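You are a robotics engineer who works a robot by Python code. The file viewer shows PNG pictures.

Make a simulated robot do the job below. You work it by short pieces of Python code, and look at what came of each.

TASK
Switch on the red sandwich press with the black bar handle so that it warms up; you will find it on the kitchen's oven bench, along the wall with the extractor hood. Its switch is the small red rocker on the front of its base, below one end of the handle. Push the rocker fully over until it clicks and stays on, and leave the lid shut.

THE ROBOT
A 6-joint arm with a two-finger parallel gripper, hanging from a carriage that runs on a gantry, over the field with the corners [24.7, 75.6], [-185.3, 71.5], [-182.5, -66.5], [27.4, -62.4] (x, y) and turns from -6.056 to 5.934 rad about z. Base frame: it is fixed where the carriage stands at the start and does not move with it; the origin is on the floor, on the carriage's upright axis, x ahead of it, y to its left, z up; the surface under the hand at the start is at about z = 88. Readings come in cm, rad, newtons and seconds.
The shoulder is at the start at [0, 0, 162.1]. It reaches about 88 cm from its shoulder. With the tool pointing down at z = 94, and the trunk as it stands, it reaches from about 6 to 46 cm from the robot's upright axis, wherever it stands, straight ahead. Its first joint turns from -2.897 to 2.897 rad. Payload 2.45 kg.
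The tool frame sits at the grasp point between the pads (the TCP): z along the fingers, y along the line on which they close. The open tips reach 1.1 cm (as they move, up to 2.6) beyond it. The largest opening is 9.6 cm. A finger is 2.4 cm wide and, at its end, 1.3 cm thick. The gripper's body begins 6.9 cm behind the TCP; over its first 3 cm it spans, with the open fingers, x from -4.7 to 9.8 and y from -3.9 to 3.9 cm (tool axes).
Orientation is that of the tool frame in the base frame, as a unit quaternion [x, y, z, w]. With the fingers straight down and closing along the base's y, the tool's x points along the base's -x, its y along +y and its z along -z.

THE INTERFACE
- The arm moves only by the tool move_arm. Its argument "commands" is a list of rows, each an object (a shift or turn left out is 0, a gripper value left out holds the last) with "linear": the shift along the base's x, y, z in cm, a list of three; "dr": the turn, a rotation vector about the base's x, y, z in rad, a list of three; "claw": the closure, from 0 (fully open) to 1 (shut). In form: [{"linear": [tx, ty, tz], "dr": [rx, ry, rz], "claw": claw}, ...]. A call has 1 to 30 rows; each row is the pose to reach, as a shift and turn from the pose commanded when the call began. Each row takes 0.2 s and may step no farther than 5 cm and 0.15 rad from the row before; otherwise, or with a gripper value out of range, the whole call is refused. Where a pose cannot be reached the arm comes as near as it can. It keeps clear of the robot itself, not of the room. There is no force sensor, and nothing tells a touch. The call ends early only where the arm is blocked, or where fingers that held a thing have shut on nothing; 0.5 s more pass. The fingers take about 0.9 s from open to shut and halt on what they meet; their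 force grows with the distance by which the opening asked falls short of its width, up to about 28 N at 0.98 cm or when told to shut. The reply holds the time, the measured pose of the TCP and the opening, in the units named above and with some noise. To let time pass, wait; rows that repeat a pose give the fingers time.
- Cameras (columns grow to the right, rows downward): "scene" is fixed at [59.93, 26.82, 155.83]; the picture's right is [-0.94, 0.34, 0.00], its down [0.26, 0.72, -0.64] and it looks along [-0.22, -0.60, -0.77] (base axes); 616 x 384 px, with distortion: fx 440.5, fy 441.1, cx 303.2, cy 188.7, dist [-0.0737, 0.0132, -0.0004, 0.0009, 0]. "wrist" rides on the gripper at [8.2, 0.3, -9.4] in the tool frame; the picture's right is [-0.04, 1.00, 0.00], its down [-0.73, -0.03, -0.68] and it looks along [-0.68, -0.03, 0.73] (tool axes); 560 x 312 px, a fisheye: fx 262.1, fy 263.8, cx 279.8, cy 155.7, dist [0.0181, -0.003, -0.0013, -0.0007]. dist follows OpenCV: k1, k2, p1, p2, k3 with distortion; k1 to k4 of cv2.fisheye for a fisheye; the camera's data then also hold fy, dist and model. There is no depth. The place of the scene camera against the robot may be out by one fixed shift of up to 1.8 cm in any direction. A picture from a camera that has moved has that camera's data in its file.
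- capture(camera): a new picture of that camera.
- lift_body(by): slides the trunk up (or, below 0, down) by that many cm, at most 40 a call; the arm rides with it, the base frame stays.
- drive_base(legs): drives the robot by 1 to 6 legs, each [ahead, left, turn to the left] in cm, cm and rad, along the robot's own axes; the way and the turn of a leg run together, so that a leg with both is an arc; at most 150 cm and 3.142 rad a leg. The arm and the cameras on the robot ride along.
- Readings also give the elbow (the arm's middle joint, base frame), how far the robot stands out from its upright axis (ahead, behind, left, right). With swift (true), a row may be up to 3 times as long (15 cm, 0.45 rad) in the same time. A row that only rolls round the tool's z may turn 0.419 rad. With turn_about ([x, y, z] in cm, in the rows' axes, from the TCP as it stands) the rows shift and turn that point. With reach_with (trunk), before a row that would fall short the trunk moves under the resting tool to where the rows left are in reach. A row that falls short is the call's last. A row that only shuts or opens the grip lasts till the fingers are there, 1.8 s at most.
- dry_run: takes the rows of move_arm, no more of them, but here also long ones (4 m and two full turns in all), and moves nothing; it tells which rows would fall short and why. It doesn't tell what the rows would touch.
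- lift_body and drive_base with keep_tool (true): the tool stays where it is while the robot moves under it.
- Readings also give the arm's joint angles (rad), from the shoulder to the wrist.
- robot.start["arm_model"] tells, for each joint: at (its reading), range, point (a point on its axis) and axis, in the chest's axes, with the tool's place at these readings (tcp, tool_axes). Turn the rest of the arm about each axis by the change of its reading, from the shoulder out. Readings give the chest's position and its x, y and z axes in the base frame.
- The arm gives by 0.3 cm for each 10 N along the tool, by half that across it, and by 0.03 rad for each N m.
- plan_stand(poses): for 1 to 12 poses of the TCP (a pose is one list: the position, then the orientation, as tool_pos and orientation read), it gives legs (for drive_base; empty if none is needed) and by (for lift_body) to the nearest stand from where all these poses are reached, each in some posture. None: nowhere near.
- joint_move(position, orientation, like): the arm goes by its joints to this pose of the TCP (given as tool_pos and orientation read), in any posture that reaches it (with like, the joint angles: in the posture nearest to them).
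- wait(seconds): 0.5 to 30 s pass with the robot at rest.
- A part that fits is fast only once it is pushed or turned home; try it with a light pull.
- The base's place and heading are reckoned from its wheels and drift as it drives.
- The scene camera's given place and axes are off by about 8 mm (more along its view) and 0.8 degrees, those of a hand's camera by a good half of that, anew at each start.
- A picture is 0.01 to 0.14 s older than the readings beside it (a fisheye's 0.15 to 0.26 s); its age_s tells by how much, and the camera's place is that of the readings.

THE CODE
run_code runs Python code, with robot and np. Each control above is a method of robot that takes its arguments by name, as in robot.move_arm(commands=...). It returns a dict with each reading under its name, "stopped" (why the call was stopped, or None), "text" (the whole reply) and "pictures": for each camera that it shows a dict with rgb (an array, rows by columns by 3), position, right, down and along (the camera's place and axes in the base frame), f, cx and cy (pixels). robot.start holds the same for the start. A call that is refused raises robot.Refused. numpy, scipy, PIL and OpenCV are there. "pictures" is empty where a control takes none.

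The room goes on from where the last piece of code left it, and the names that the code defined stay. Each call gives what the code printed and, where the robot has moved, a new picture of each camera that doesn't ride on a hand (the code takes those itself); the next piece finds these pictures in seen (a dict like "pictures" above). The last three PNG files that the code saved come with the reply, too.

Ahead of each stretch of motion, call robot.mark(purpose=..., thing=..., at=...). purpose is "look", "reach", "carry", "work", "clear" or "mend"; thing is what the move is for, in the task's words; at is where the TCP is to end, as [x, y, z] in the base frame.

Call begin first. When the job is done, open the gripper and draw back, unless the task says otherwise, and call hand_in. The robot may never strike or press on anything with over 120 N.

Request:
begin()

```text
The code runs in /workdir/runs/start0.
time_s: 0.0
tool_pos: [33.11, -38.73, 112.73]
orientation: [0.0, 1.0, 0.0, 0.0]
grip_width: 9.62
joint angles: [0.862, 0.511, 0.0, 1.239, 0.0, -1.751, -0.862]
elbow: [13.33, -15.75, 133.16]
trunk travel left (down, up): [-57.5, 2.7]
robot x, y, heading: [0.22, -0.12, -0.002]
stands out: [38.5, 9.7, 9.7, 45.7]
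chest position: [0.06, -0.02, 162.1]
chest axes: [[1.0, 0.0, 0.0], [0.0, 1.0, 0.0], [0.0, 0.0, 1.0]]
at 0 s; pictures: scene
```

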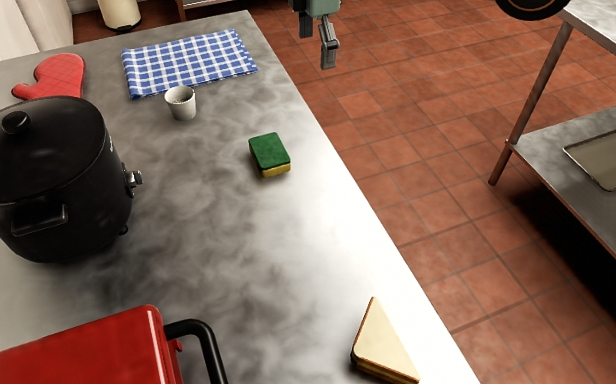

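```python
from PIL import Image
import json
print({k:v for k,v in robot.start.items() if k not in('pictures',)})
r=robot.capture(camera='wrist'); w=r['pictures']['wrist']
print({k:v for k,v in w.items() if k!='rgb'})
Image.fromarray(w['rgb']).resize((1120,624),Image.LANCZOS).save('w0.png')
r=robot.capture(camera='scene'); s=r['pictures']['scene']
print({k:v for k,v in s.items() if k!='rgb'})
Image.fromarray(s['rgb']).resize((1232,768),Image.LANCZOS).save('s0.png')
Image.fromarray(s['rgb'][280:384,100:260]).resize((1280,832),Image.BICUBIC).save('s0c.png')
```

```text
{'stopped': None, 'text': 'time_s: 0.0\ntool_pos: [33.11, -38.73, 112.73]\norientation: [0.0, 1.0, 0.0, 0.0]\ngrip_width: 9.62\njoint angles: [0.862, 0.511, 0.0, 1.239, 0.0, -1.751, -0.862]\nelbow: [13.33, -15.75, 133.16]\ntrunk travel left (down, up): [-57.5, 2.7]\nrobot x, y, heading: [0.22, -0.12, -0.002]\nstands out: [38.5, 9.7, 9.7, 45.7]\nchest position: [0.06, -0.02, 162.1]\nchest axes: [[1.0, 0.0, 0.0], [0.0, 1.0, 0.0], [0.0, 0.0, 1.0]]', 'time_s': 0.0, 'tool_pos': [33.11, -38.73, 112.73], 'orientation': [0.0, 1.0, 0.0, 0.0], 'grip_width': 9.62, 'joint angles': [0.862, 0.511, 0.0, 1.239, 0.0, -1.751, -0.862], 'elbow': [13.33, -15.75, 133.16], 'trunk travel left (down, up)': [-57.5, 2.7], 'robot x, y, heading': [0.22, -0.12, -0.002], 'stands out': [38.5, 9.7, 9.7, 45.7], 'chest position': [0.06, -0.02, 162.1], 'chest axes': [[1.0, 0.0, 0.0], [0.0, 1.0, 0.0], [0.0, 0.0, 1.0]], 'arm_model': {'at': [0.86237, 0.51103, 0.0, 1.23918, 0.0, -1.75022, -0.86237], 'range': [[-2.86234, 2.86234], [-1.15192, 2.16421], [0.0, 0.0], [0.03491, 2.56563], [-2.86234, 2.86234], [-2.00713, 0.95993], [-3.00197, 3.00197]], 'point': [[0.0, 0.0, 10.09], [0.0, 0.0, 0.0], [3.38, -3.94, -9.26], [13.33, -15.56, -29.09], [19.98, -23.33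, -30.94], [33.22, -38.77, -27.26], [33.22, -38.77, -34.26]], 'axis': [[0.0, 0.0, -1.0], [-0.7594, -0.6506, 0.0], [0.0, 0.0, 0.0], [-0.7594, -0.6506, 0.0], [0.6402, -0.7472, 0.1785], [-0.7594, -0.6506, 0.0001], [0.0, -0.0001, -1.0]], 'slides': [False, False, False, False, False, False, False], 'tcp': [33.22, -38.77, -49.42], 'tool_axes': [[-1.0, 0.0, 0.0], [0.0, 1.0, -0.0001], [0.0, -0.0001, -1.0]]}}
{'position': array([ 25.04, -38.45, 121.95]), 'right': array([0.0425, 0.9991, 0.0013]), 'down': array([ 0.7337, -0.0321,  0.6788]), 'along': array([ 0.6782, -0.0279, -0.7344]), 'f': 262.1, 'cx': 279.8, 'cy': 155.7, 'fy': 263.8, 'dist': array([ 0.0181, -0.003 , -0.0013, -0.0007]), 'model': 'fisheye', 'age_s': 0.188}
{'position': array([ 59.93,  26.82, 155.83]), 'right': array([-0.9392,  0.3434,  0.    ]), 'down': array([ 0.2628,  0.7186, -0.6438]), 'along': array([-0.2211, -0.6047, -0.7652]), 'f': 440.5, 'cx': 303.2, 'cy': 188.7, 'fy': 441.1, 'dist': array([-0.0737,  0.0132, -0.0004,  0.0009,  0.    ]), 'model': 'radial', 'age_s': 0.067}
at 0 s; pictures: w0.png, s0.png, s0c.png
```

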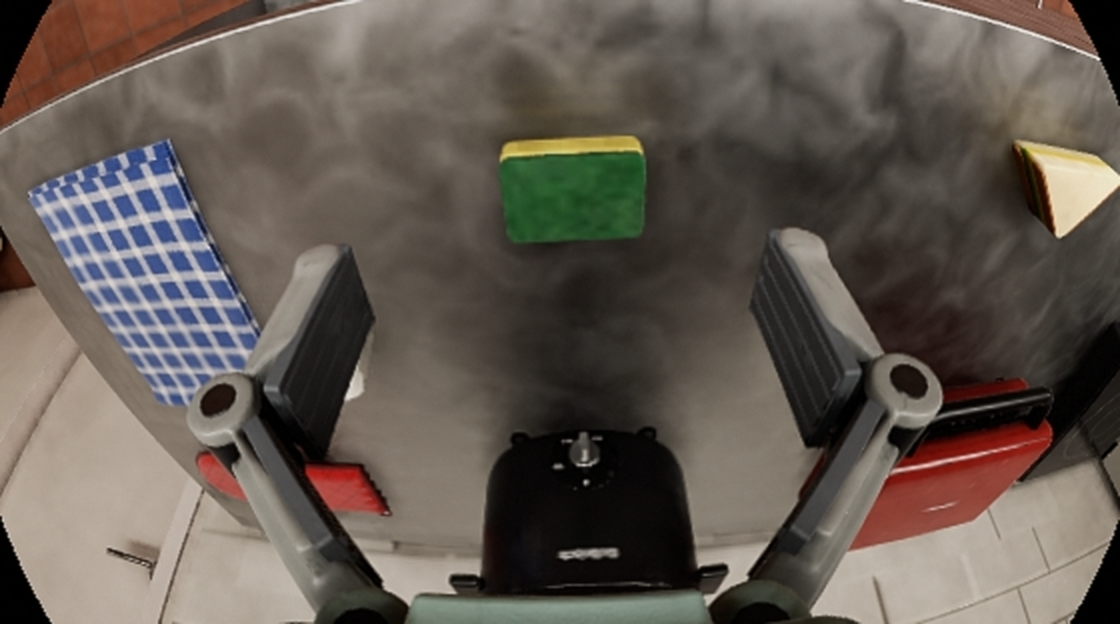

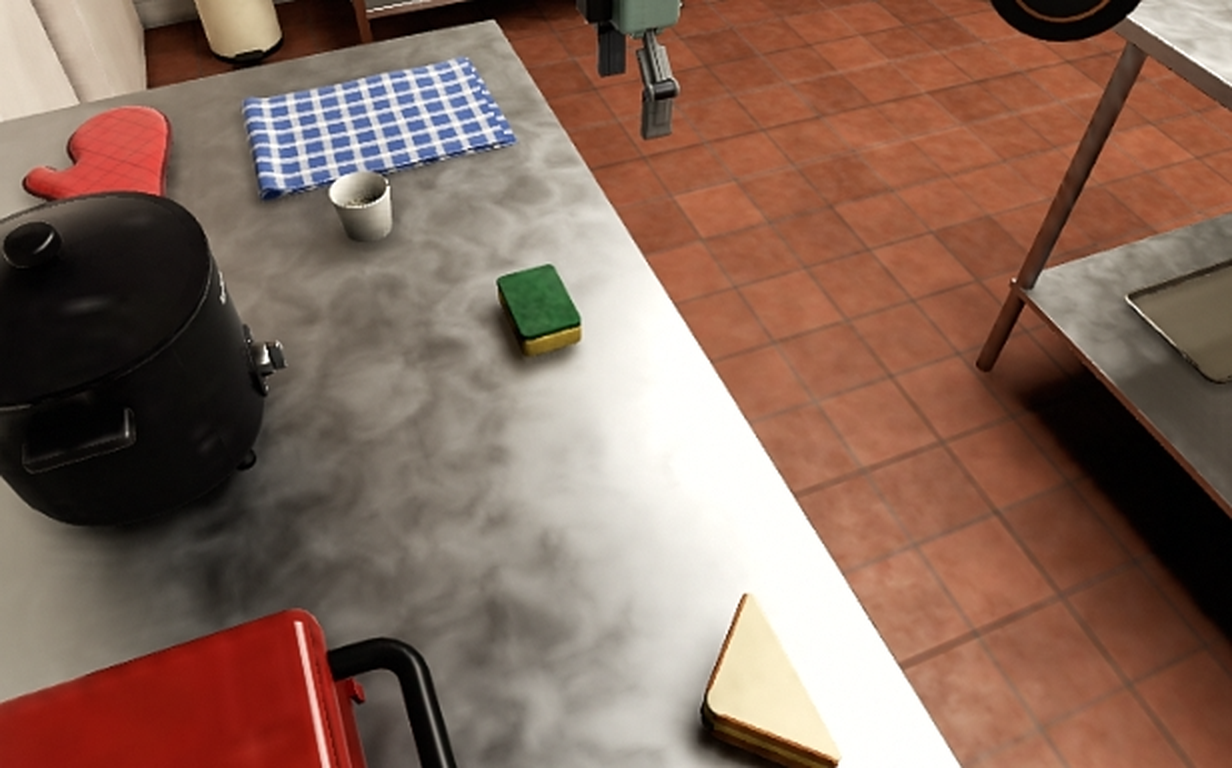

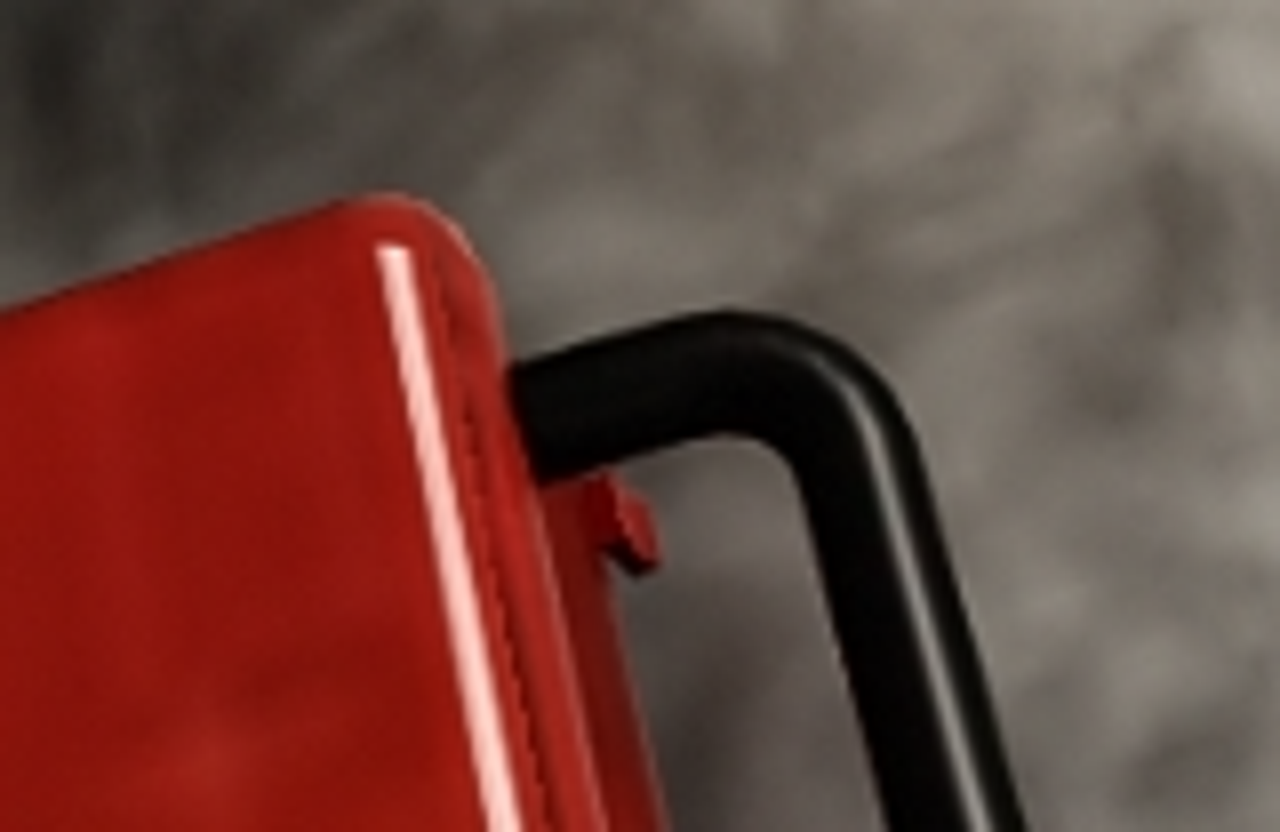

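```python
import cv2
from scipy.spatial.transform import Rotation as R
def K(c): return np.array([[c['f'],0,c['cx']],[0,c['fy'],c['cy']],[0,0,1.]])
def ray(c,u,v):
    p=np.array([[[u,v]]],float)
    if c['model']=='fisheye': x=cv2.fisheye.undistortPoints(p,K(c),np.array(c['dist'],float))[0,0]
    else: x=cv2.undistortPoints(p,K(c),np.array(c['dist'],float))[0,0]
    d=x[0]*np.array(c['right'])+x[1]*np.array(c['down'])+np.array(c['along'])
    return np.array(c['position']),d/np.linalg.norm(d)
def atz(c,u,v,z):
    o,d=ray(c,u,v); return o+d*(z-o[2])/d[2]
def proj(c,P):
    P=np.atleast_2d(np.array(P,float))-np.array(c['position'])
    Q=np.stack([P@np.array(c['right']),P@np.array(c['down']),P@np.array(c['along'])],1)
    if c['model']=='fisheye': return cv2.fisheye.projectPoints(Q[None],np.zeros(3),np.zeros(3),K(c),np.array(c['dist'],float))[0].reshape(-1,2)
    return cv2.projectPoints(Q,np.zeros(3),np.zeros(3),K(c),np.array(c['dist'],float))[0].reshape(-1,2)
def tri(*rs):
    A=np.zeros((3,3));b=np.zeros(3)
    for o,d in rs:
        M=np.eye(3)-np.outer(d,d);A+=M;b+=M@o
    p=np.linalg.solve(A,b)
    return p,[np.linalg.norm(np.cross(p-o,d)) for o,d in rs]
np.set_printoptions(precision=2,suppress=True)
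w0,s0=w,s
print('sponge corner', tri(ray(s,276,132),ray(w,250,78)), tri(ray(s,290,161),ray(w,322,76)), tri(ray(s,262,170),ray(w,321,118)))
print('sandwich', tri(ray(s,374,297),ray(w,508,71)))
for z in (88,90,92,94,96): print(z,'rocker',atz(s,179,346,z))
for z in (94,96,98,100): print(z,'handle',atz(s,165,333,z),atz(s,203,328,z),atz(s,219,383,z),'lid',atz(s,148,305,z),atz(s,0,352,z),atz(s,165,383,z))
print('edge',atz(s,247,10,88),atz(s,480,383,88))
print('sandw',atz(s,374,297,91),atz(s,352,353,91),atz(s,419,381,91))
print('cooker knob',tri(ray(s,140,178),ray(w,292,226)))
Image.fromarray(w['rgb'][150:312,380:560]).resize((1080,972),Image.BICUBIC).save('w0c.png')
```

```text
sponge corner (array([ 40.71, -43.18,  89.29]), [np.float64(0.05303861408463279), np.float64(0.05303861408463522)]) (array([ 40.7 , -33.41,  89.59]), [np.float64(0.12344075954340848), np.float64(0.12344075954341961)]) (array([ 47.16, -33.08,  89.82]), [np.float64(0.2170996957684752), np.float64(0.21709969576847268)])
sandwich (array([37.68, -0.06, 88.99]), [np.float64(0.02003770840493883), np.float64(0.02003770840495146)])
88 rocker [69.67 -3.25 88.  ]
90 rocker [69.39 -2.36 90.  ]
92 rocker [69.1  -1.48 92.  ]
94 rocker [68.81 -0.59 94.  ]
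96 rocker [68.52  0.3  96.  ]
94 handle [70.4  -3.19 94.  ] [64.97 -2.1  94.  ] [64.61  6.33 94.  ] lid [72.16 -8.47 94.  ] [93.95 -8.12 94.  ] [71.59  3.9  94.  ]
96 handle [70.06 -2.22 96.  ] [64.81 -1.16 96.  ] [64.45  6.99 96.  ] lid [71.76 -7.33 96.  ] [92.85 -6.99 96.  ] [71.21  4.64 96.  ]
98 handle [69.73 -1.25 98.  ] [64.65 -0.23 98.  ] [64.3   7.65 98.  ] lid [71.37 -6.19 98.  ] [91.75 -5.86 98.  ] [70.83  5.39 98.  ]
100 handle [ 69.39  -0.28 100.  ] [ 64.49   0.71 100.  ] [ 64.15   8.32 100.  ] lid [ 70.97  -5.05 100.  ] [ 90.65  -4.73 100.  ] [ 70.46   6.13 100.  ]
edge [  31.85 -101.01   88.  ] [28.55 17.92 88.  ]
sandw [38.33  0.75 91.  ] [45.32  7.81 91.  ] [38.   14.89 91.  ]
cooker knob (array([ 70.82, -37.42,  92.68]), [np.float64(0.7579264164406627), np.float64(0.7579264164407014)])
at 0 s; pictures: w0c.png
```

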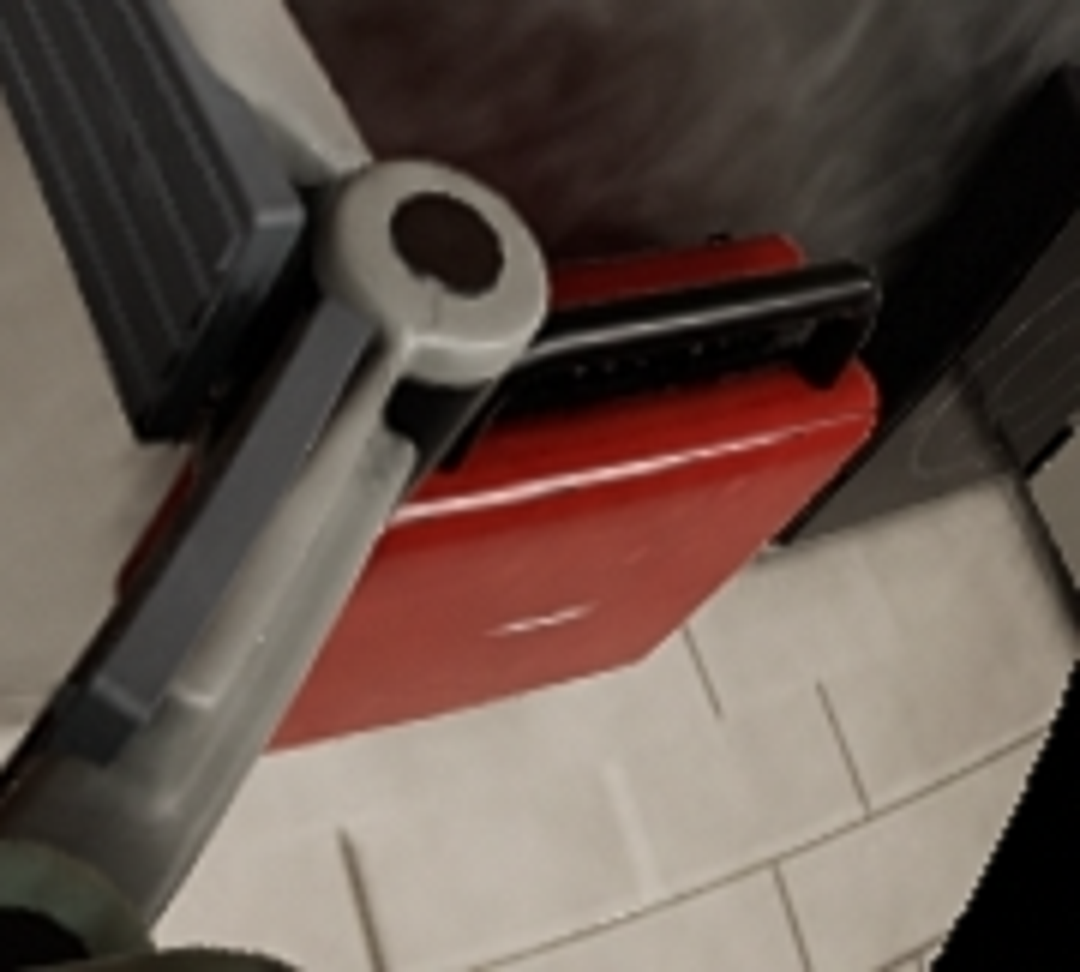

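```python
def avg(cam,n=8):
    ps=[robot.capture(camera=cam)['pictures'][cam] for _ in range(n)]
    c=dict(ps[-1]); c['rgb']=np.mean([p['rgb'].astype(float) for p in ps],0)
    for k in('position','right','down','along'): c[k]=np.mean([p[k] for p in ps],0)
    return c
def crop(c,u0,v0,u1,v1,k,name,g=1.0,pts=None):
    a=(255*(np.clip(c['rgb'][v0:v1,u0:u1],0,255)/255.)**g).astype(np.uint8)
    im=np.array(Image.fromarray(a).resize(((u1-u0)*k,(v1-v0)*k),Image.BICUBIC))
    if pts is not None:
        for u,v in pts: cv2.circle(im,(int((u-u0+.5)*k),int((v-v0+.5)*k)),3,(0,255,255),-1)
    Image.fromarray(im).save(name)
s0=avg('scene'); w0=avg('wrist')
crop(s0,155,320,205,370,20,'a.png',0.6)
crop(s0,275,0,365,80,12,'b.png',0.7)
crop(w0,360,100,560,312,5,'c.png',0.6)
am=robot.start['arm_model']
def fk(q,chest=np.array([0.06,-0.02,162.1])):
    T=np.eye(4);pts=[]
    for i in range(7):
        a=np.array(am['axis'][i]);p=np.array(am['point'][i])
        pts.append(T[:3,:3]@p+T[:3,3]+chest)
        if np.linalg.norm(a)<.5: continue
        Rm=R.from_rotvec(a/np.linalg.norm(a)*(q[i]-am['at'][i])).as_matrix()
        M=np.eye(4);M[:3,:3]=Rm;M[:3,3]=p-Rm@p;T=T@M
    return T[:3,:3]@np.array(am['tcp'])+T[:3,3]+chest, T[:3,:3]@np.array(am['tool_axes']).T, np.array(pts)
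def ori(pitch,yaw,roll):
    # roll 0: camera below; pi: camera on top
    return R.from_euler('z',yaw,degrees=True)*R.from_euler('y',-(90-pitch),degrees=True)*R.from_quat([0,1,0,0])*R.from_euler('z',roll,degrees=True)
for roll in(90,-90,180,170,-170):
  for yaw in (0,15):
    o=ori(22,yaw,roll); z=o.as_matrix()[:,2]
    P=np.array([69.5,-2,90.5])-2.6*z
    r=robot.plan_stand(poses=[list(P)+list(o.as_quat()),list(P-14*z)+list(o.as_quat())])
    print(roll,yaw,o.as_matrix()[:,0],r['text'])
```

```text
90 0 [-0.  1. -0.] legs: []
by: -40.0
90 15 [-0.26  0.97 -0.  ] legs: []
by: -40.0
-90 0 [-0. -1. -0.] legs: []
by: -40.0
-90 15 [ 0.26 -0.97 -0.  ] legs: []
by: -40.0
180 0 [0.37 0.   0.93] legs: [[7.5, 7.5, 0.0]]
by: -30.0
180 15 [0.36 0.1  0.93] legs: []
by: -40.0
170 0 [0.37 0.17 0.91] legs: []
by: -40.0
170 15 [0.31 0.26 0.91] legs: []
by: -40.0
-170 0 [ 0.37 -0.17  0.91] legs: []
by: -40.0
-170 15 [ 0.4  -0.07  0.91] legs: []
by: -40.0
at 0 s; pictures: scene, a.png, b.png, c.png
```

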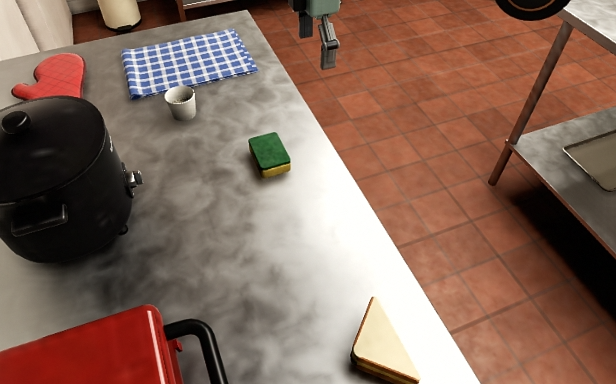

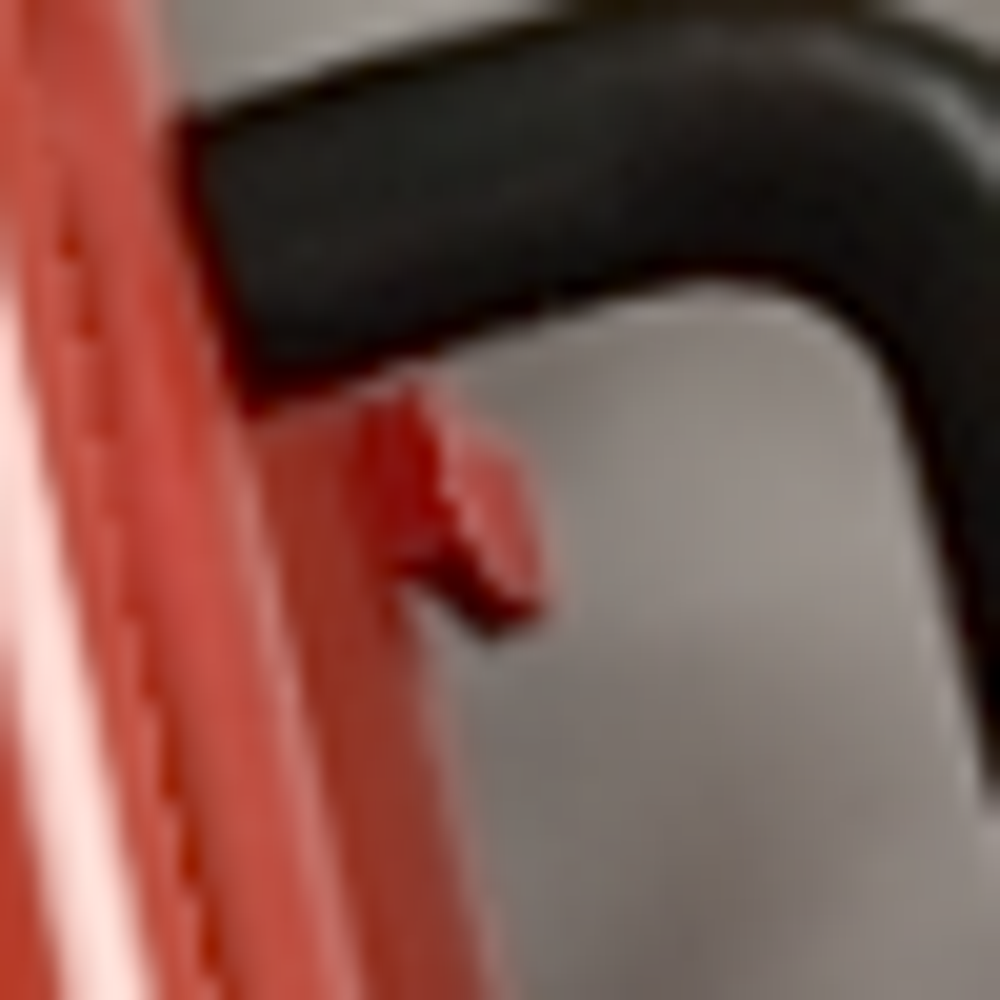

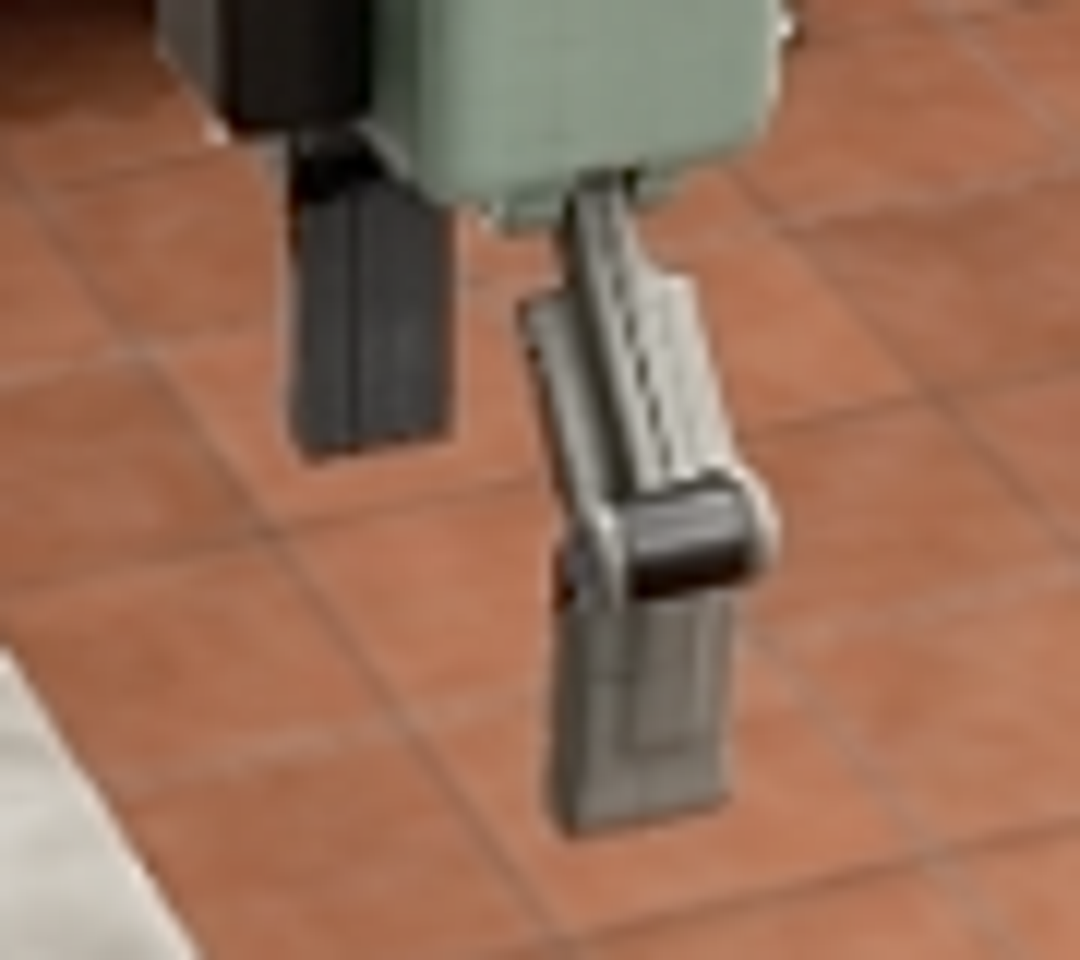

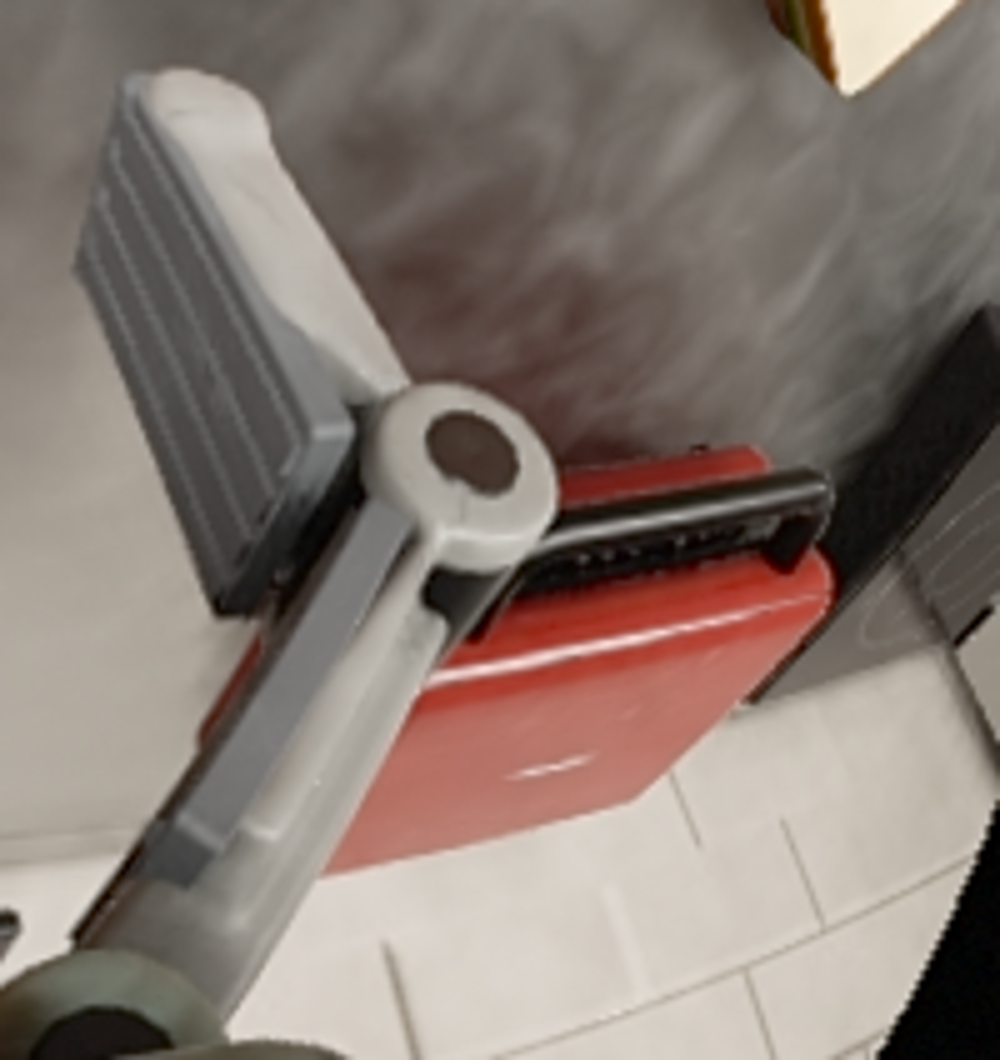

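```python
def plane(c,a,b):
    o,d1=ray(c,*a);_,d2=ray(c,*b);n=np.cross(d1,d2);return o,n/np.linalg.norm(n)
def hit(r_,pl):
    o,d=r_;p,n=pl;return o+d*((p-o)@n)/(d@n)
pl=plane(w0,(471,204.7),(521,197.7))
print('bar',hit(ray(s0,207.5,338),pl),hit(ray(s0,219.5,382),pl))
pl=plane(w0,(473,193.3),(509,189.3))
print('base bottom',hit(ray(s0,176,353),pl),hit(ray(s0,182.5,382),pl))
print('base bottom at z', [atz(w0,473,193.3,z) for z in (87,88,89)],[atz(w0,509,189.3,z) for z in (87,88,89)])
pl=plane(w0,(446,236),(520,220))
print('lid edge',hit(ray(s0,149,312),pl),hit(ray(s0,163,382),pl))
pl=plane(w0,(10,60),(150,5))
print('bench edge',hit(ray(s0,280,64),pl),hit(ray(s0,400,254),pl))
# finger tips check
tp=np.array(robot.start['tool_pos'])
print(proj(s0,[tp+[1.2,4.8,-1.1],tp+[-1.2,4.8,-1.1],tp+[1.2,-4.8,-1.1],tp+[-1.2,-4.8,-1.1],tp+[1.2,6.1,-.7],tp+[-1.2,6.1,-.7]]))
print(proj(w0,[tp+[1.2,4.8,-1.1],tp+[-1.2,4.8,-1.1],tp+[1.2,-4.8,-1.1],tp+[-1.2,-4.8,-1.1]]))
pl=(tp+[-1.2,0,0],np.array([1.,0,0]))
for n_,uv in dict(tip=(385,115),tip2=(398,113.5),tip3=(412,122),knuck=(454,190),kn_out=(471,195),padend=(423,186)).items(): print(n_,hit(ray(w0,*uv),pl)-tp)
```

```text
bar [64.52  0.54 96.12] [64.33  7.01 96.39]
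base bottom [70.19 -1.91 88.9 ] [70.03  2.8  89.12]
base bottom at z [array([73.09, 11.01, 87.  ]), array([71.71,  9.6 , 88.  ]), array([70.34,  8.18, 89.  ])] [array([73.54, 26.67, 87.  ]), array([72.15, 24.81, 88.  ]), array([70.76, 22.94, 89.  ])]
lid edge [71.19 -4.55 98.93] [70.85  5.58 99.08]
bench edge [ 29.61 -75.13  84.09] [28.24 -7.53 85.74]
[[321.62  62.5 ]
 [334.35  59.83]
 [302.74  34.98]
 [314.66  32.67]
 [324.5   64.6 ]
 [337.38  61.87]]
[[369.7  149.25]
 [378.01 112.2 ]
 [194.88 154.96]
 [183.25 119.2 ]]
tip [-1.2   5.09 -0.86]
tip2 [-1.2   5.85 -1.  ]
tip3 [-1.2   6.34 -0.28]
knuck [-1.2   6.52  3.97]
kn_out [-1.2   7.21  4.29]
padend [-1.2   5.23  3.65]
at 0 s; pictures: none, as the robot has not moved
```

```python
from scipy.optimize import least_squares
idx=[0,1,3,4,5,6]
def ik(P,o,q0,chest):
    def f(x):
        q=np.zeros(7);q[idx]=x;p,M,_=fk(q,chest)
        return np.r_[p-P,30*(R.from_matrix(M)*o.inv()).as_rotvec()]
    r=least_squares(f,np.array(q0)[idx]);q=np.zeros(7);q[idx]=r.x;return q,r.cost
O=ori(20,2,-90)
ch=np.array([0.06,-0.02,162.1])
q1,c=ik(np.array([56.4,-2.4,124.3]),O,[0,.5,0,1.2,0,-.5,-1.5],ch);print(q1,c,fk(q1,ch-[0,0,30])[2])
q2,c=ik(np.array([67.3,-2,90.2]),O,q1,ch-[0,0,30]);print(q2,c,fk(q2,ch-[0,0,30])[2])
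q0=np.array(am['at'])
p0,M0,_=fk(q0)
def ease(n,a=.25):
    t=np.linspace(0,1,1001);v=np.minimum(1,np.minimum(t,1-t)/a);s=np.cumsum(v);s/=s[-1]
    return np.interp(np.arange(1,n+1)/n,t,s)
rows=[]
P1=np.array([56.4,-2.4,124.3]); rv=(O*R.from_quat([0,1,0,0]).inv()).as_rotvec()
q=q0
for t in ease(18):
    rows.append(dict(linear=list((P1-tp)*t),dr=list(rv*t),claw=float(min(1,t*1.3))))
    q,c=ik(tp+(P1-tp)*t,R.from_rotvec(rv*t)*R.from_quat([0,1,0,0]),q,ch);print(q,fk(q)[2][5])
print(robot.dry_run(commands=rows)['text'])
```

```text
[ 0.09  0.05  0.    1.8   0.19 -0.64 -1.77] 3.0983744647719646e-28 [[  0.06  -0.02 142.19]
 [  0.06  -0.02 132.1 ]
 [  0.6   -0.06 121.5 ]
 [  5.49  -0.5   96.94]
 [ 15.81  -1.41  96.14]
 [ 35.59  -3.13 101.88]
 [ 42.16  -2.9   99.49]]
[ 0.06  0.36  0.    1.24  0.23 -0.4  -1.81] 5.529421907533529e-28 [[  0.06  -0.02 142.19]
 [  0.06  -0.02 132.1 ]
 [  3.83  -0.24 122.18]
 [ 16.03  -0.95 100.32]
 [ 25.87  -1.53  97.03]
 [ 46.49  -2.73  97.78]
 [ 53.06  -2.5   95.39]]
[ 0.86  0.49  0.    1.27  0.   -1.75 -0.87] [ 33.12 -38.26 134.99]
[ 0.84  0.46  0.    1.33  0.   -1.75 -0.88] [ 33.16 -36.85 135.25]
[ 0.81  0.41  0.    1.42  0.01 -1.74 -0.91] [ 33.17 -34.57 135.64]
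[ 0.76  0.35  0.    1.53  0.02 -1.71 -0.94] [ 33.13 -31.47 136.07]
[ 0.7   0.28  0.    1.65  0.02 -1.66 -0.98] [ 33.   -27.79 136.43]
[ 0.64  0.22  0.    1.74  0.02 -1.59 -1.02] [ 32.82 -24.24 136.59]
[ 0.57  0.16  0.    1.82  0.02 -1.51 -1.06] [ 32.61 -20.94 136.57]
[ 0.51  0.12  0.    1.87  0.02 -1.42 -1.11] [ 32.42 -17.91 136.37]
[ 0.44  0.08  0.    1.91  0.02 -1.33 -1.16] [ 32.3  -15.15 136.03]
[ 0.37  0.04  0.    1.93  0.02 -1.22 -1.21] [ 32.27 -12.66 135.56]
[ 0.31  0.02  0.    1.94  0.02 -1.12 -1.27] [ 32.37 -10.44 134.99]
[ 0.25  0.01  0.    1.93  0.03 -1.01 -1.34] [ 32.64  -8.48 134.35]
[ 0.2   0.01  0.    1.91  0.04 -0.91 -1.42] [ 33.11  -6.76 133.68]
[ 0.16  0.01  0.    1.88  0.07 -0.81 -1.52] [ 33.78  -5.31 133.01]
[ 0.12  0.03  0.    1.85  0.12 -0.73 -1.62] [ 34.47  -4.28 132.5 ]
[ 0.1   0.04  0.    1.82  0.15 -0.68 -1.7 ] [ 35.06  -3.62 132.15]
[ 0.09  0.05  0.    1.81  0.18 -0.65 -1.75] [ 35.45  -3.25 131.95]
[ 0.09  0.05  0.    1.8   0.19 -0.64 -1.77] [ 35.59  -3.13 131.88]
every row is in reach
at 0 s; pictures: scene
```

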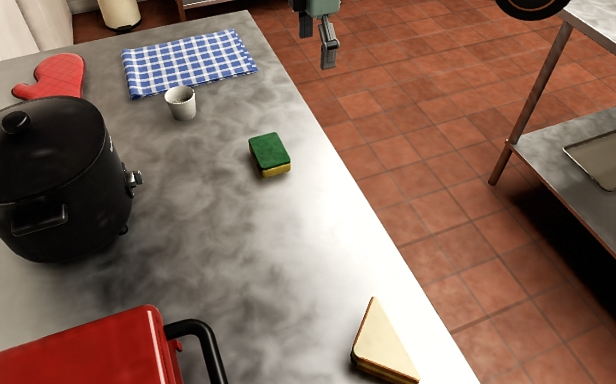

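```python
P1=np.array([56.4,-2.4,123.3])
rows=[dict(linear=list((P1-tp)*t),dr=list(rv*t),claw=float(min(1,t*1.3))) for t in ease(18)]
robot.mark(purpose='reach',thing='red rocker switch of the sandwich press',at=[56.4,-2.4,94.3])
r=robot.move_arm(commands=rows);print(r['text'])
w1=avg('wrist',5); s1=avg('scene',3)
crop(w1,0,0,560,312,2,'w.png',0.8)
crop(s1,0,0,616,384,2,'s.png',0.8)
```

```text
time_s: 4.1
tool_pos: [56.67, -2.42, 123.38]
orientation: [0.589, -0.569, 0.399, -0.412]
grip_width: 0.01
joint angles: [0.089, 0.054, 0.0, 1.766, 0.202, -0.607, -1.78]
elbow: [5.28, -0.43, 126.69]
joints allow a turn about the tool's z of: [4.712, -1.222]
trunk travel left (down, up): [-57.5, 2.7]
robot x, y, heading: [0.22, -0.12, -0.002]
stands out: [59.4, 9.4, 9.7, 13.6]
chest position: [0.06, -0.03, 162.11]
chest axes: [[1.0, 0.0, 0.0001], [0.0, 1.0, -0.0001], [-0.0001, 0.0001, 1.0]]
at 4 s; pictures: scene, w.png, s.png
```

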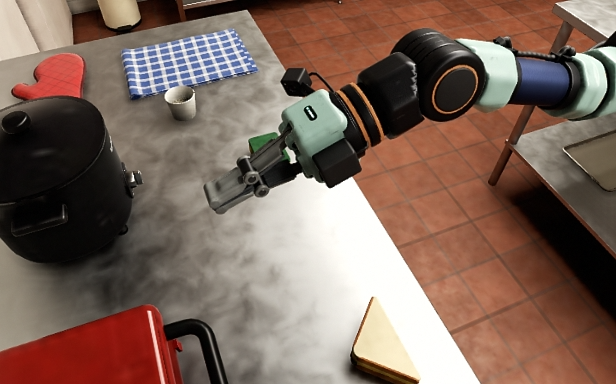

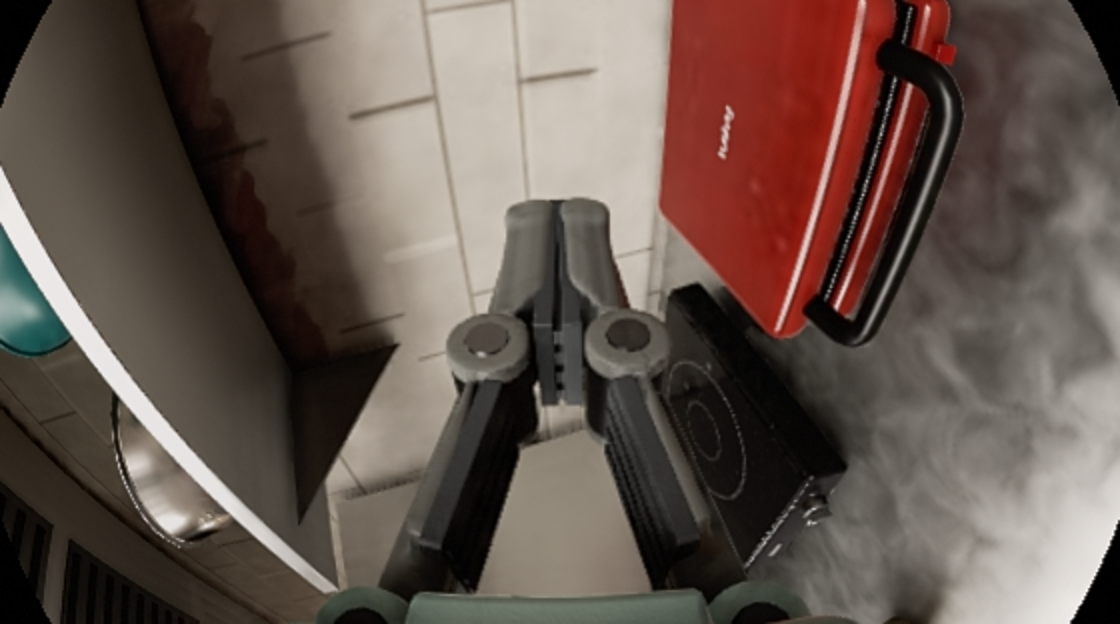

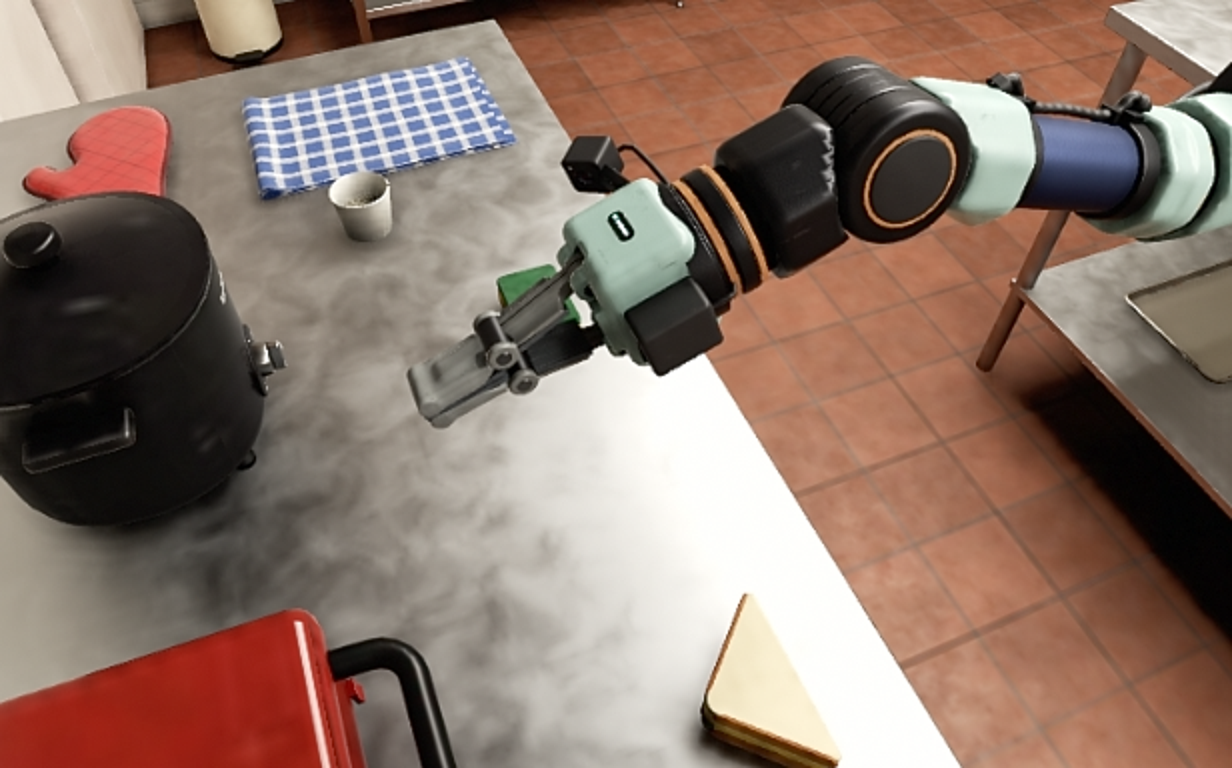

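```python
crop(w1,430,0,500,70,14,'a.png',0.7)
crop(w1,200,80,360,312,4,'b.png',0.7)
print('rocker',tri(ray(w1,473.5,27),ray(s0,178.5,345.5)))
T1=np.array(r['tool_pos']);O1=R.from_quat(r['orientation']);M1=O1.as_matrix()
pl=(T1+1.2*M1[:,0],M1[:,0])
for n_,uv in dict(tipU=(266,100),tipUo=(253,106),mid=(278,100),tipL=(292,99),tipLo=(304,104),knU=(223,175),knL=(335,172),linkU=(205,257),linkL=(355,255),bodyU=(158,308),bodyL=(403,305)).items(): print(n_,(hit(ray(w1,*uv),pl)-T1)@M1)
pl=plane(w1,(473,62),(432,162))
print('bar',hit(ray(s0,207.5,338),pl),hit(ray(s0,219.5,382),pl),hit(ray(w0,471,204.7),pl),hit(ray(w0,521,197.7),pl))
print(proj(s1,[T1+M1@[x,y,2.5] for x in(-1.2,1.2) for y in(-.8,.8)]))
crop(s1,190,140,290,225,10,'c.png',0.7,proj(s1,[T1+M1@[x,y,2.5] for x in(-1.2,1.2) for y in(-.8,.8)]))
```

```text
rocker (array([69.82, -3.49, 87.82]), [np.float64(0.07831281684501727), np.float64(0.07831281684501781)])
tipU [ 1.2  -0.54  2.45]
tipUo [ 1.2  -1.18  1.9 ]
mid [1.2  0.09 2.4 ]
tipL [1.2  0.83 2.46]
tipLo [1.2  1.42 1.93]
knU [ 1.2  -1.95 -2.85]
knL [ 1.2   2.26 -2.84]
linkU [ 1.2  -2.03 -6.21]
linkL [ 1.2   2.41 -6.22]
bodyU [ 1.2  -3.2  -7.96]
bodyL [ 1.2   3.55 -7.92]
bar [64.65 -0.18 94.48] [64.45  6.48 94.79] [63.39 -1.13 96.85] [63.   14.99 97.46]
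[[209.5  195.95]
 [217.38 203.98]
 [203.54 178.46]
 [211.32 186.72]]
at 4 s; pictures: a.png, b.png, c.png
```

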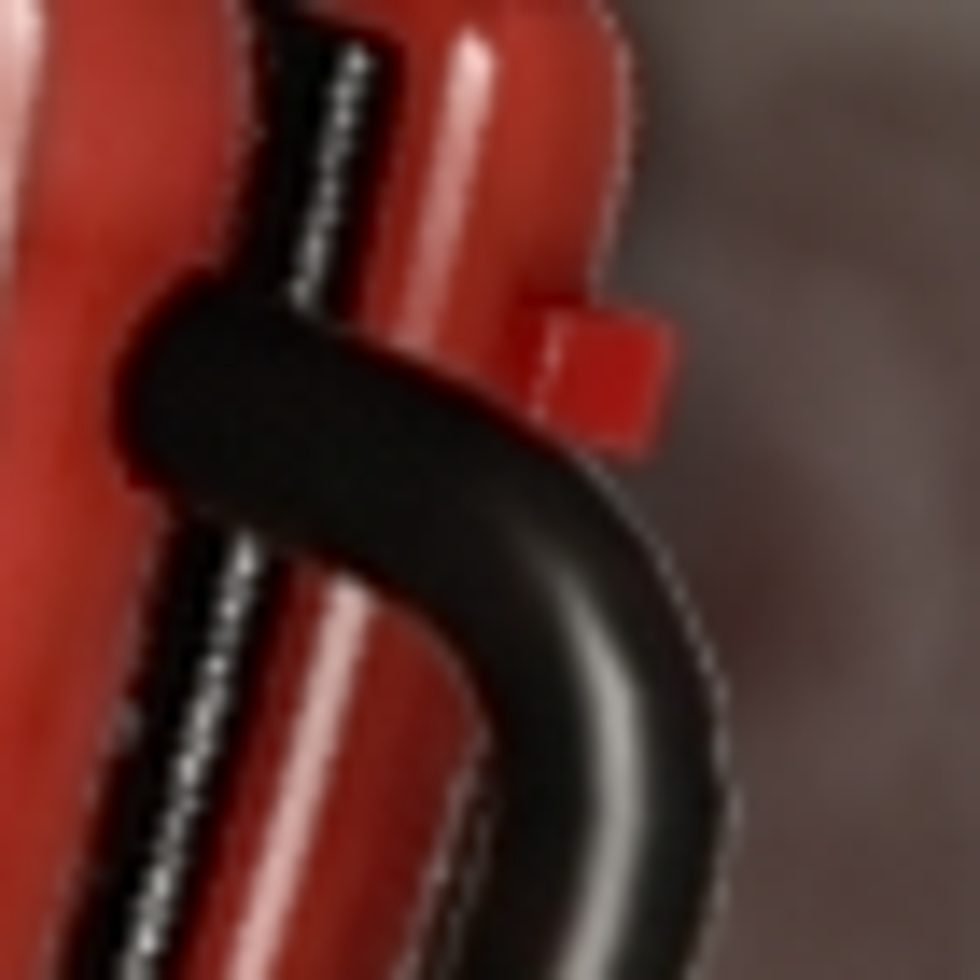

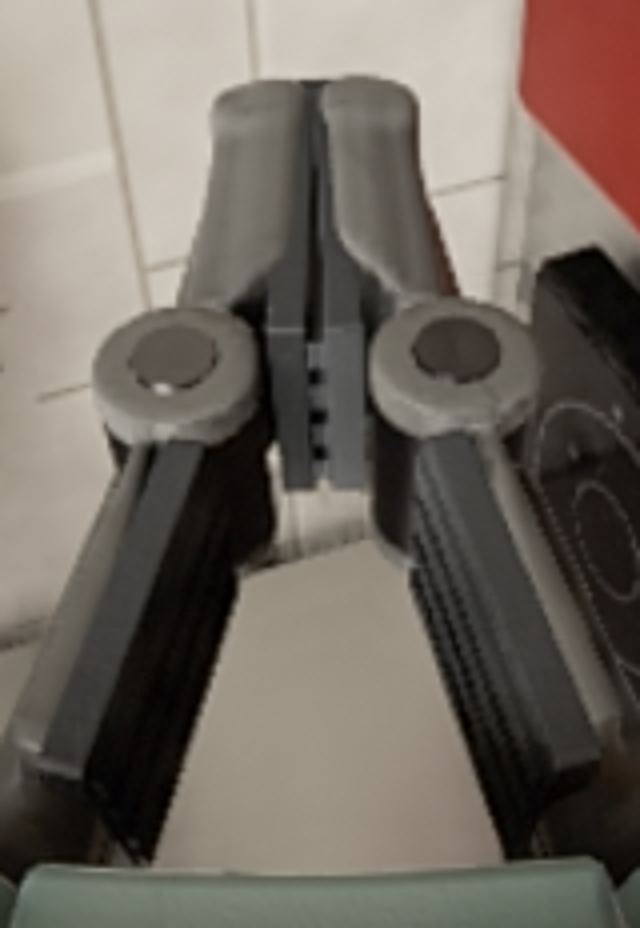

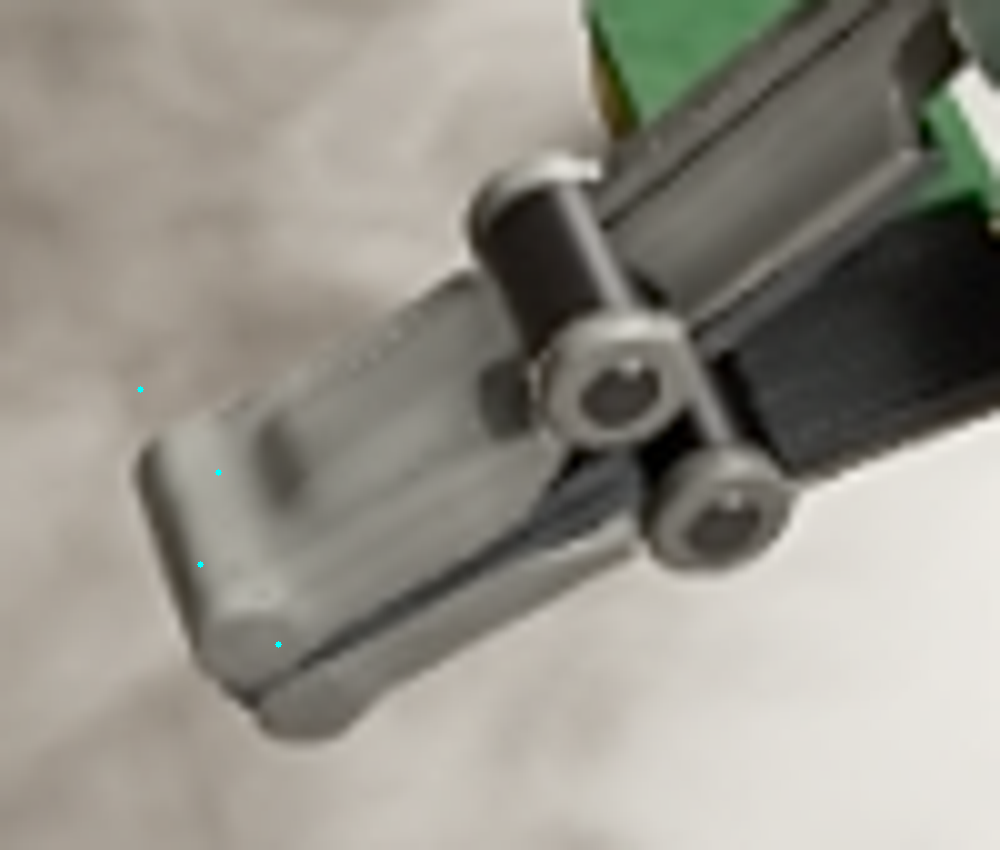

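```python
robot.mark(purpose='reach',thing='red rocker switch of the sandwich press',at=[56.6,-2.4,94.9])
r=robot.lift_body(by=-28.5);print(r['text'])
w2=avg('wrist',8); s2=avg('scene',4)
crop(w2,0,0,560,312,2,'w.png',0.7)
crop(s2,100,150,500,384,3,'s.png',0.8)
```

```text
time_s: 8.1
tool_pos: [56.6, -2.44, 94.81]
orientation: [0.59, -0.568, 0.398, -0.412]
grip_width: 0.01
joint angles: [0.089, 0.054, 0.0, 1.766, 0.202, -0.607, -1.78]
elbow: [5.14, -0.74, 98.49]
trunk travel left (down, up): [-29.0, 31.2]
robot x, y, heading: [0.22, -0.12, -0.002]
stands out: [59.4, 9.4, 9.7, 13.6]
chest position: [0.01, 0.02, 133.56]
chest axes: [[1.0, 0.0, 0.0], [0.0, 1.0, 0.0], [0.0, 0.0, 1.0]]
at 8 s; pictures: scene, w.png, s.png
```

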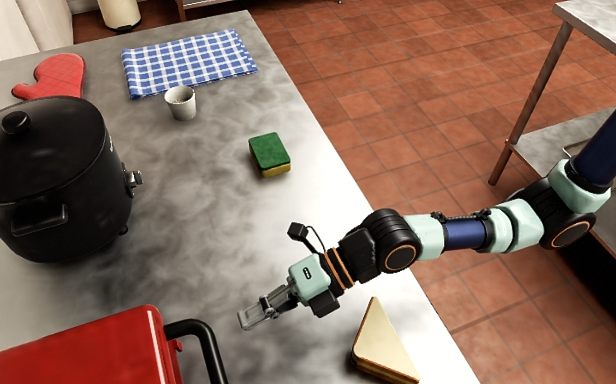

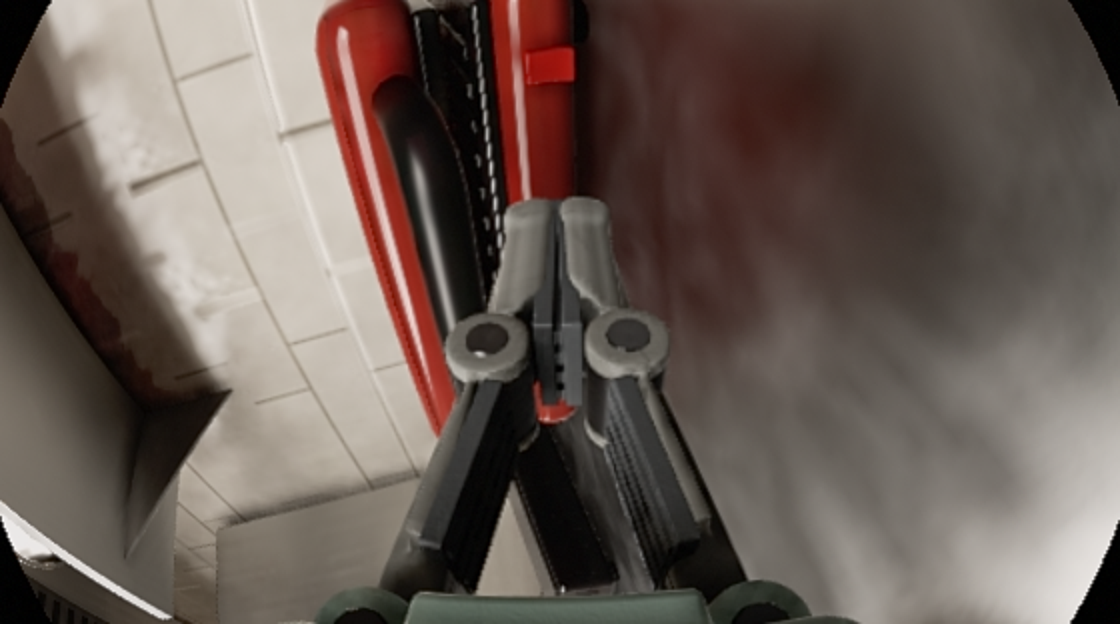

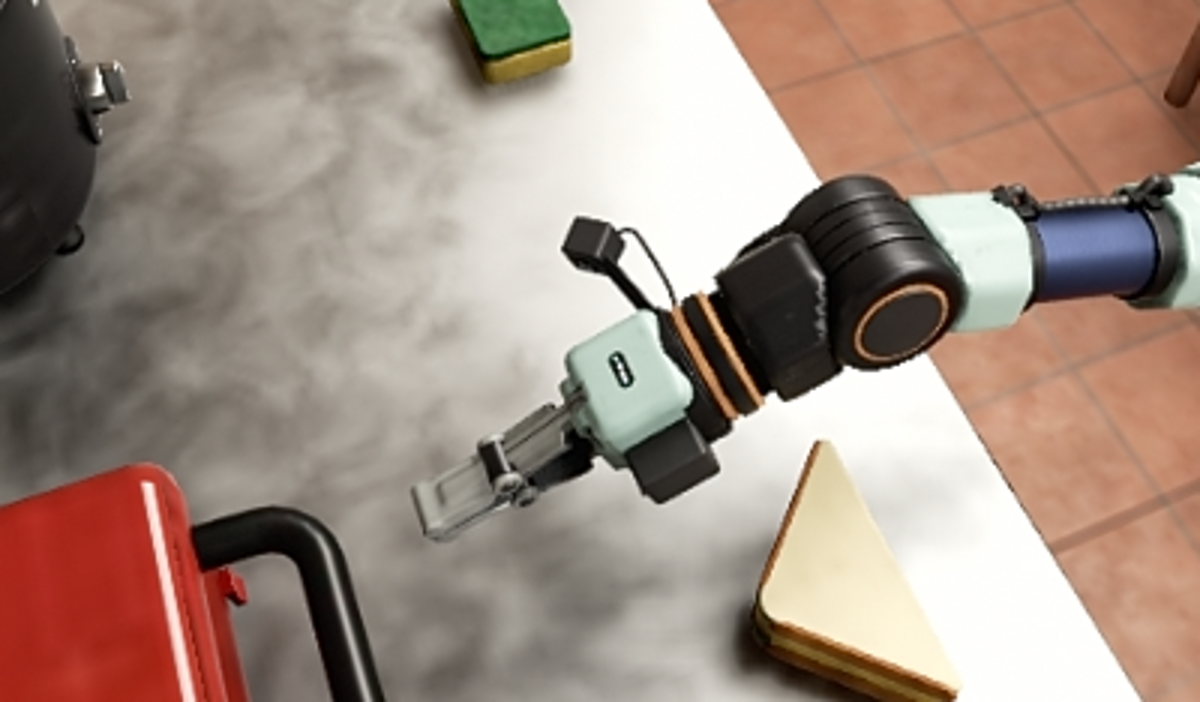

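```python
crop(w2,240,0,310,60,16,'a.png',0.6)
crop(w1,460,15,485,40,32,'b.png',0.7)
T2=np.array(r['tool_pos']);O2=R.from_quat(r['orientation']);M2=O2.as_matrix()
crop(s2,160,280,290,370,9,'c.png',0.7,proj(s2,[T2+M2@[x,y,2.5] for x in(-1.2,1.2) for y in(-.8,.8)]))
print(w1['position'],w2['position'],w1['along'],w2['along'])
```

```text
[ 47.86 -10.96 126.16] [ 47.97 -10.84  97.63] [ 0.68  0.7  -0.22] [ 0.68  0.7  -0.22]
at 8 s; pictures: a.png, b.png, c.png
```

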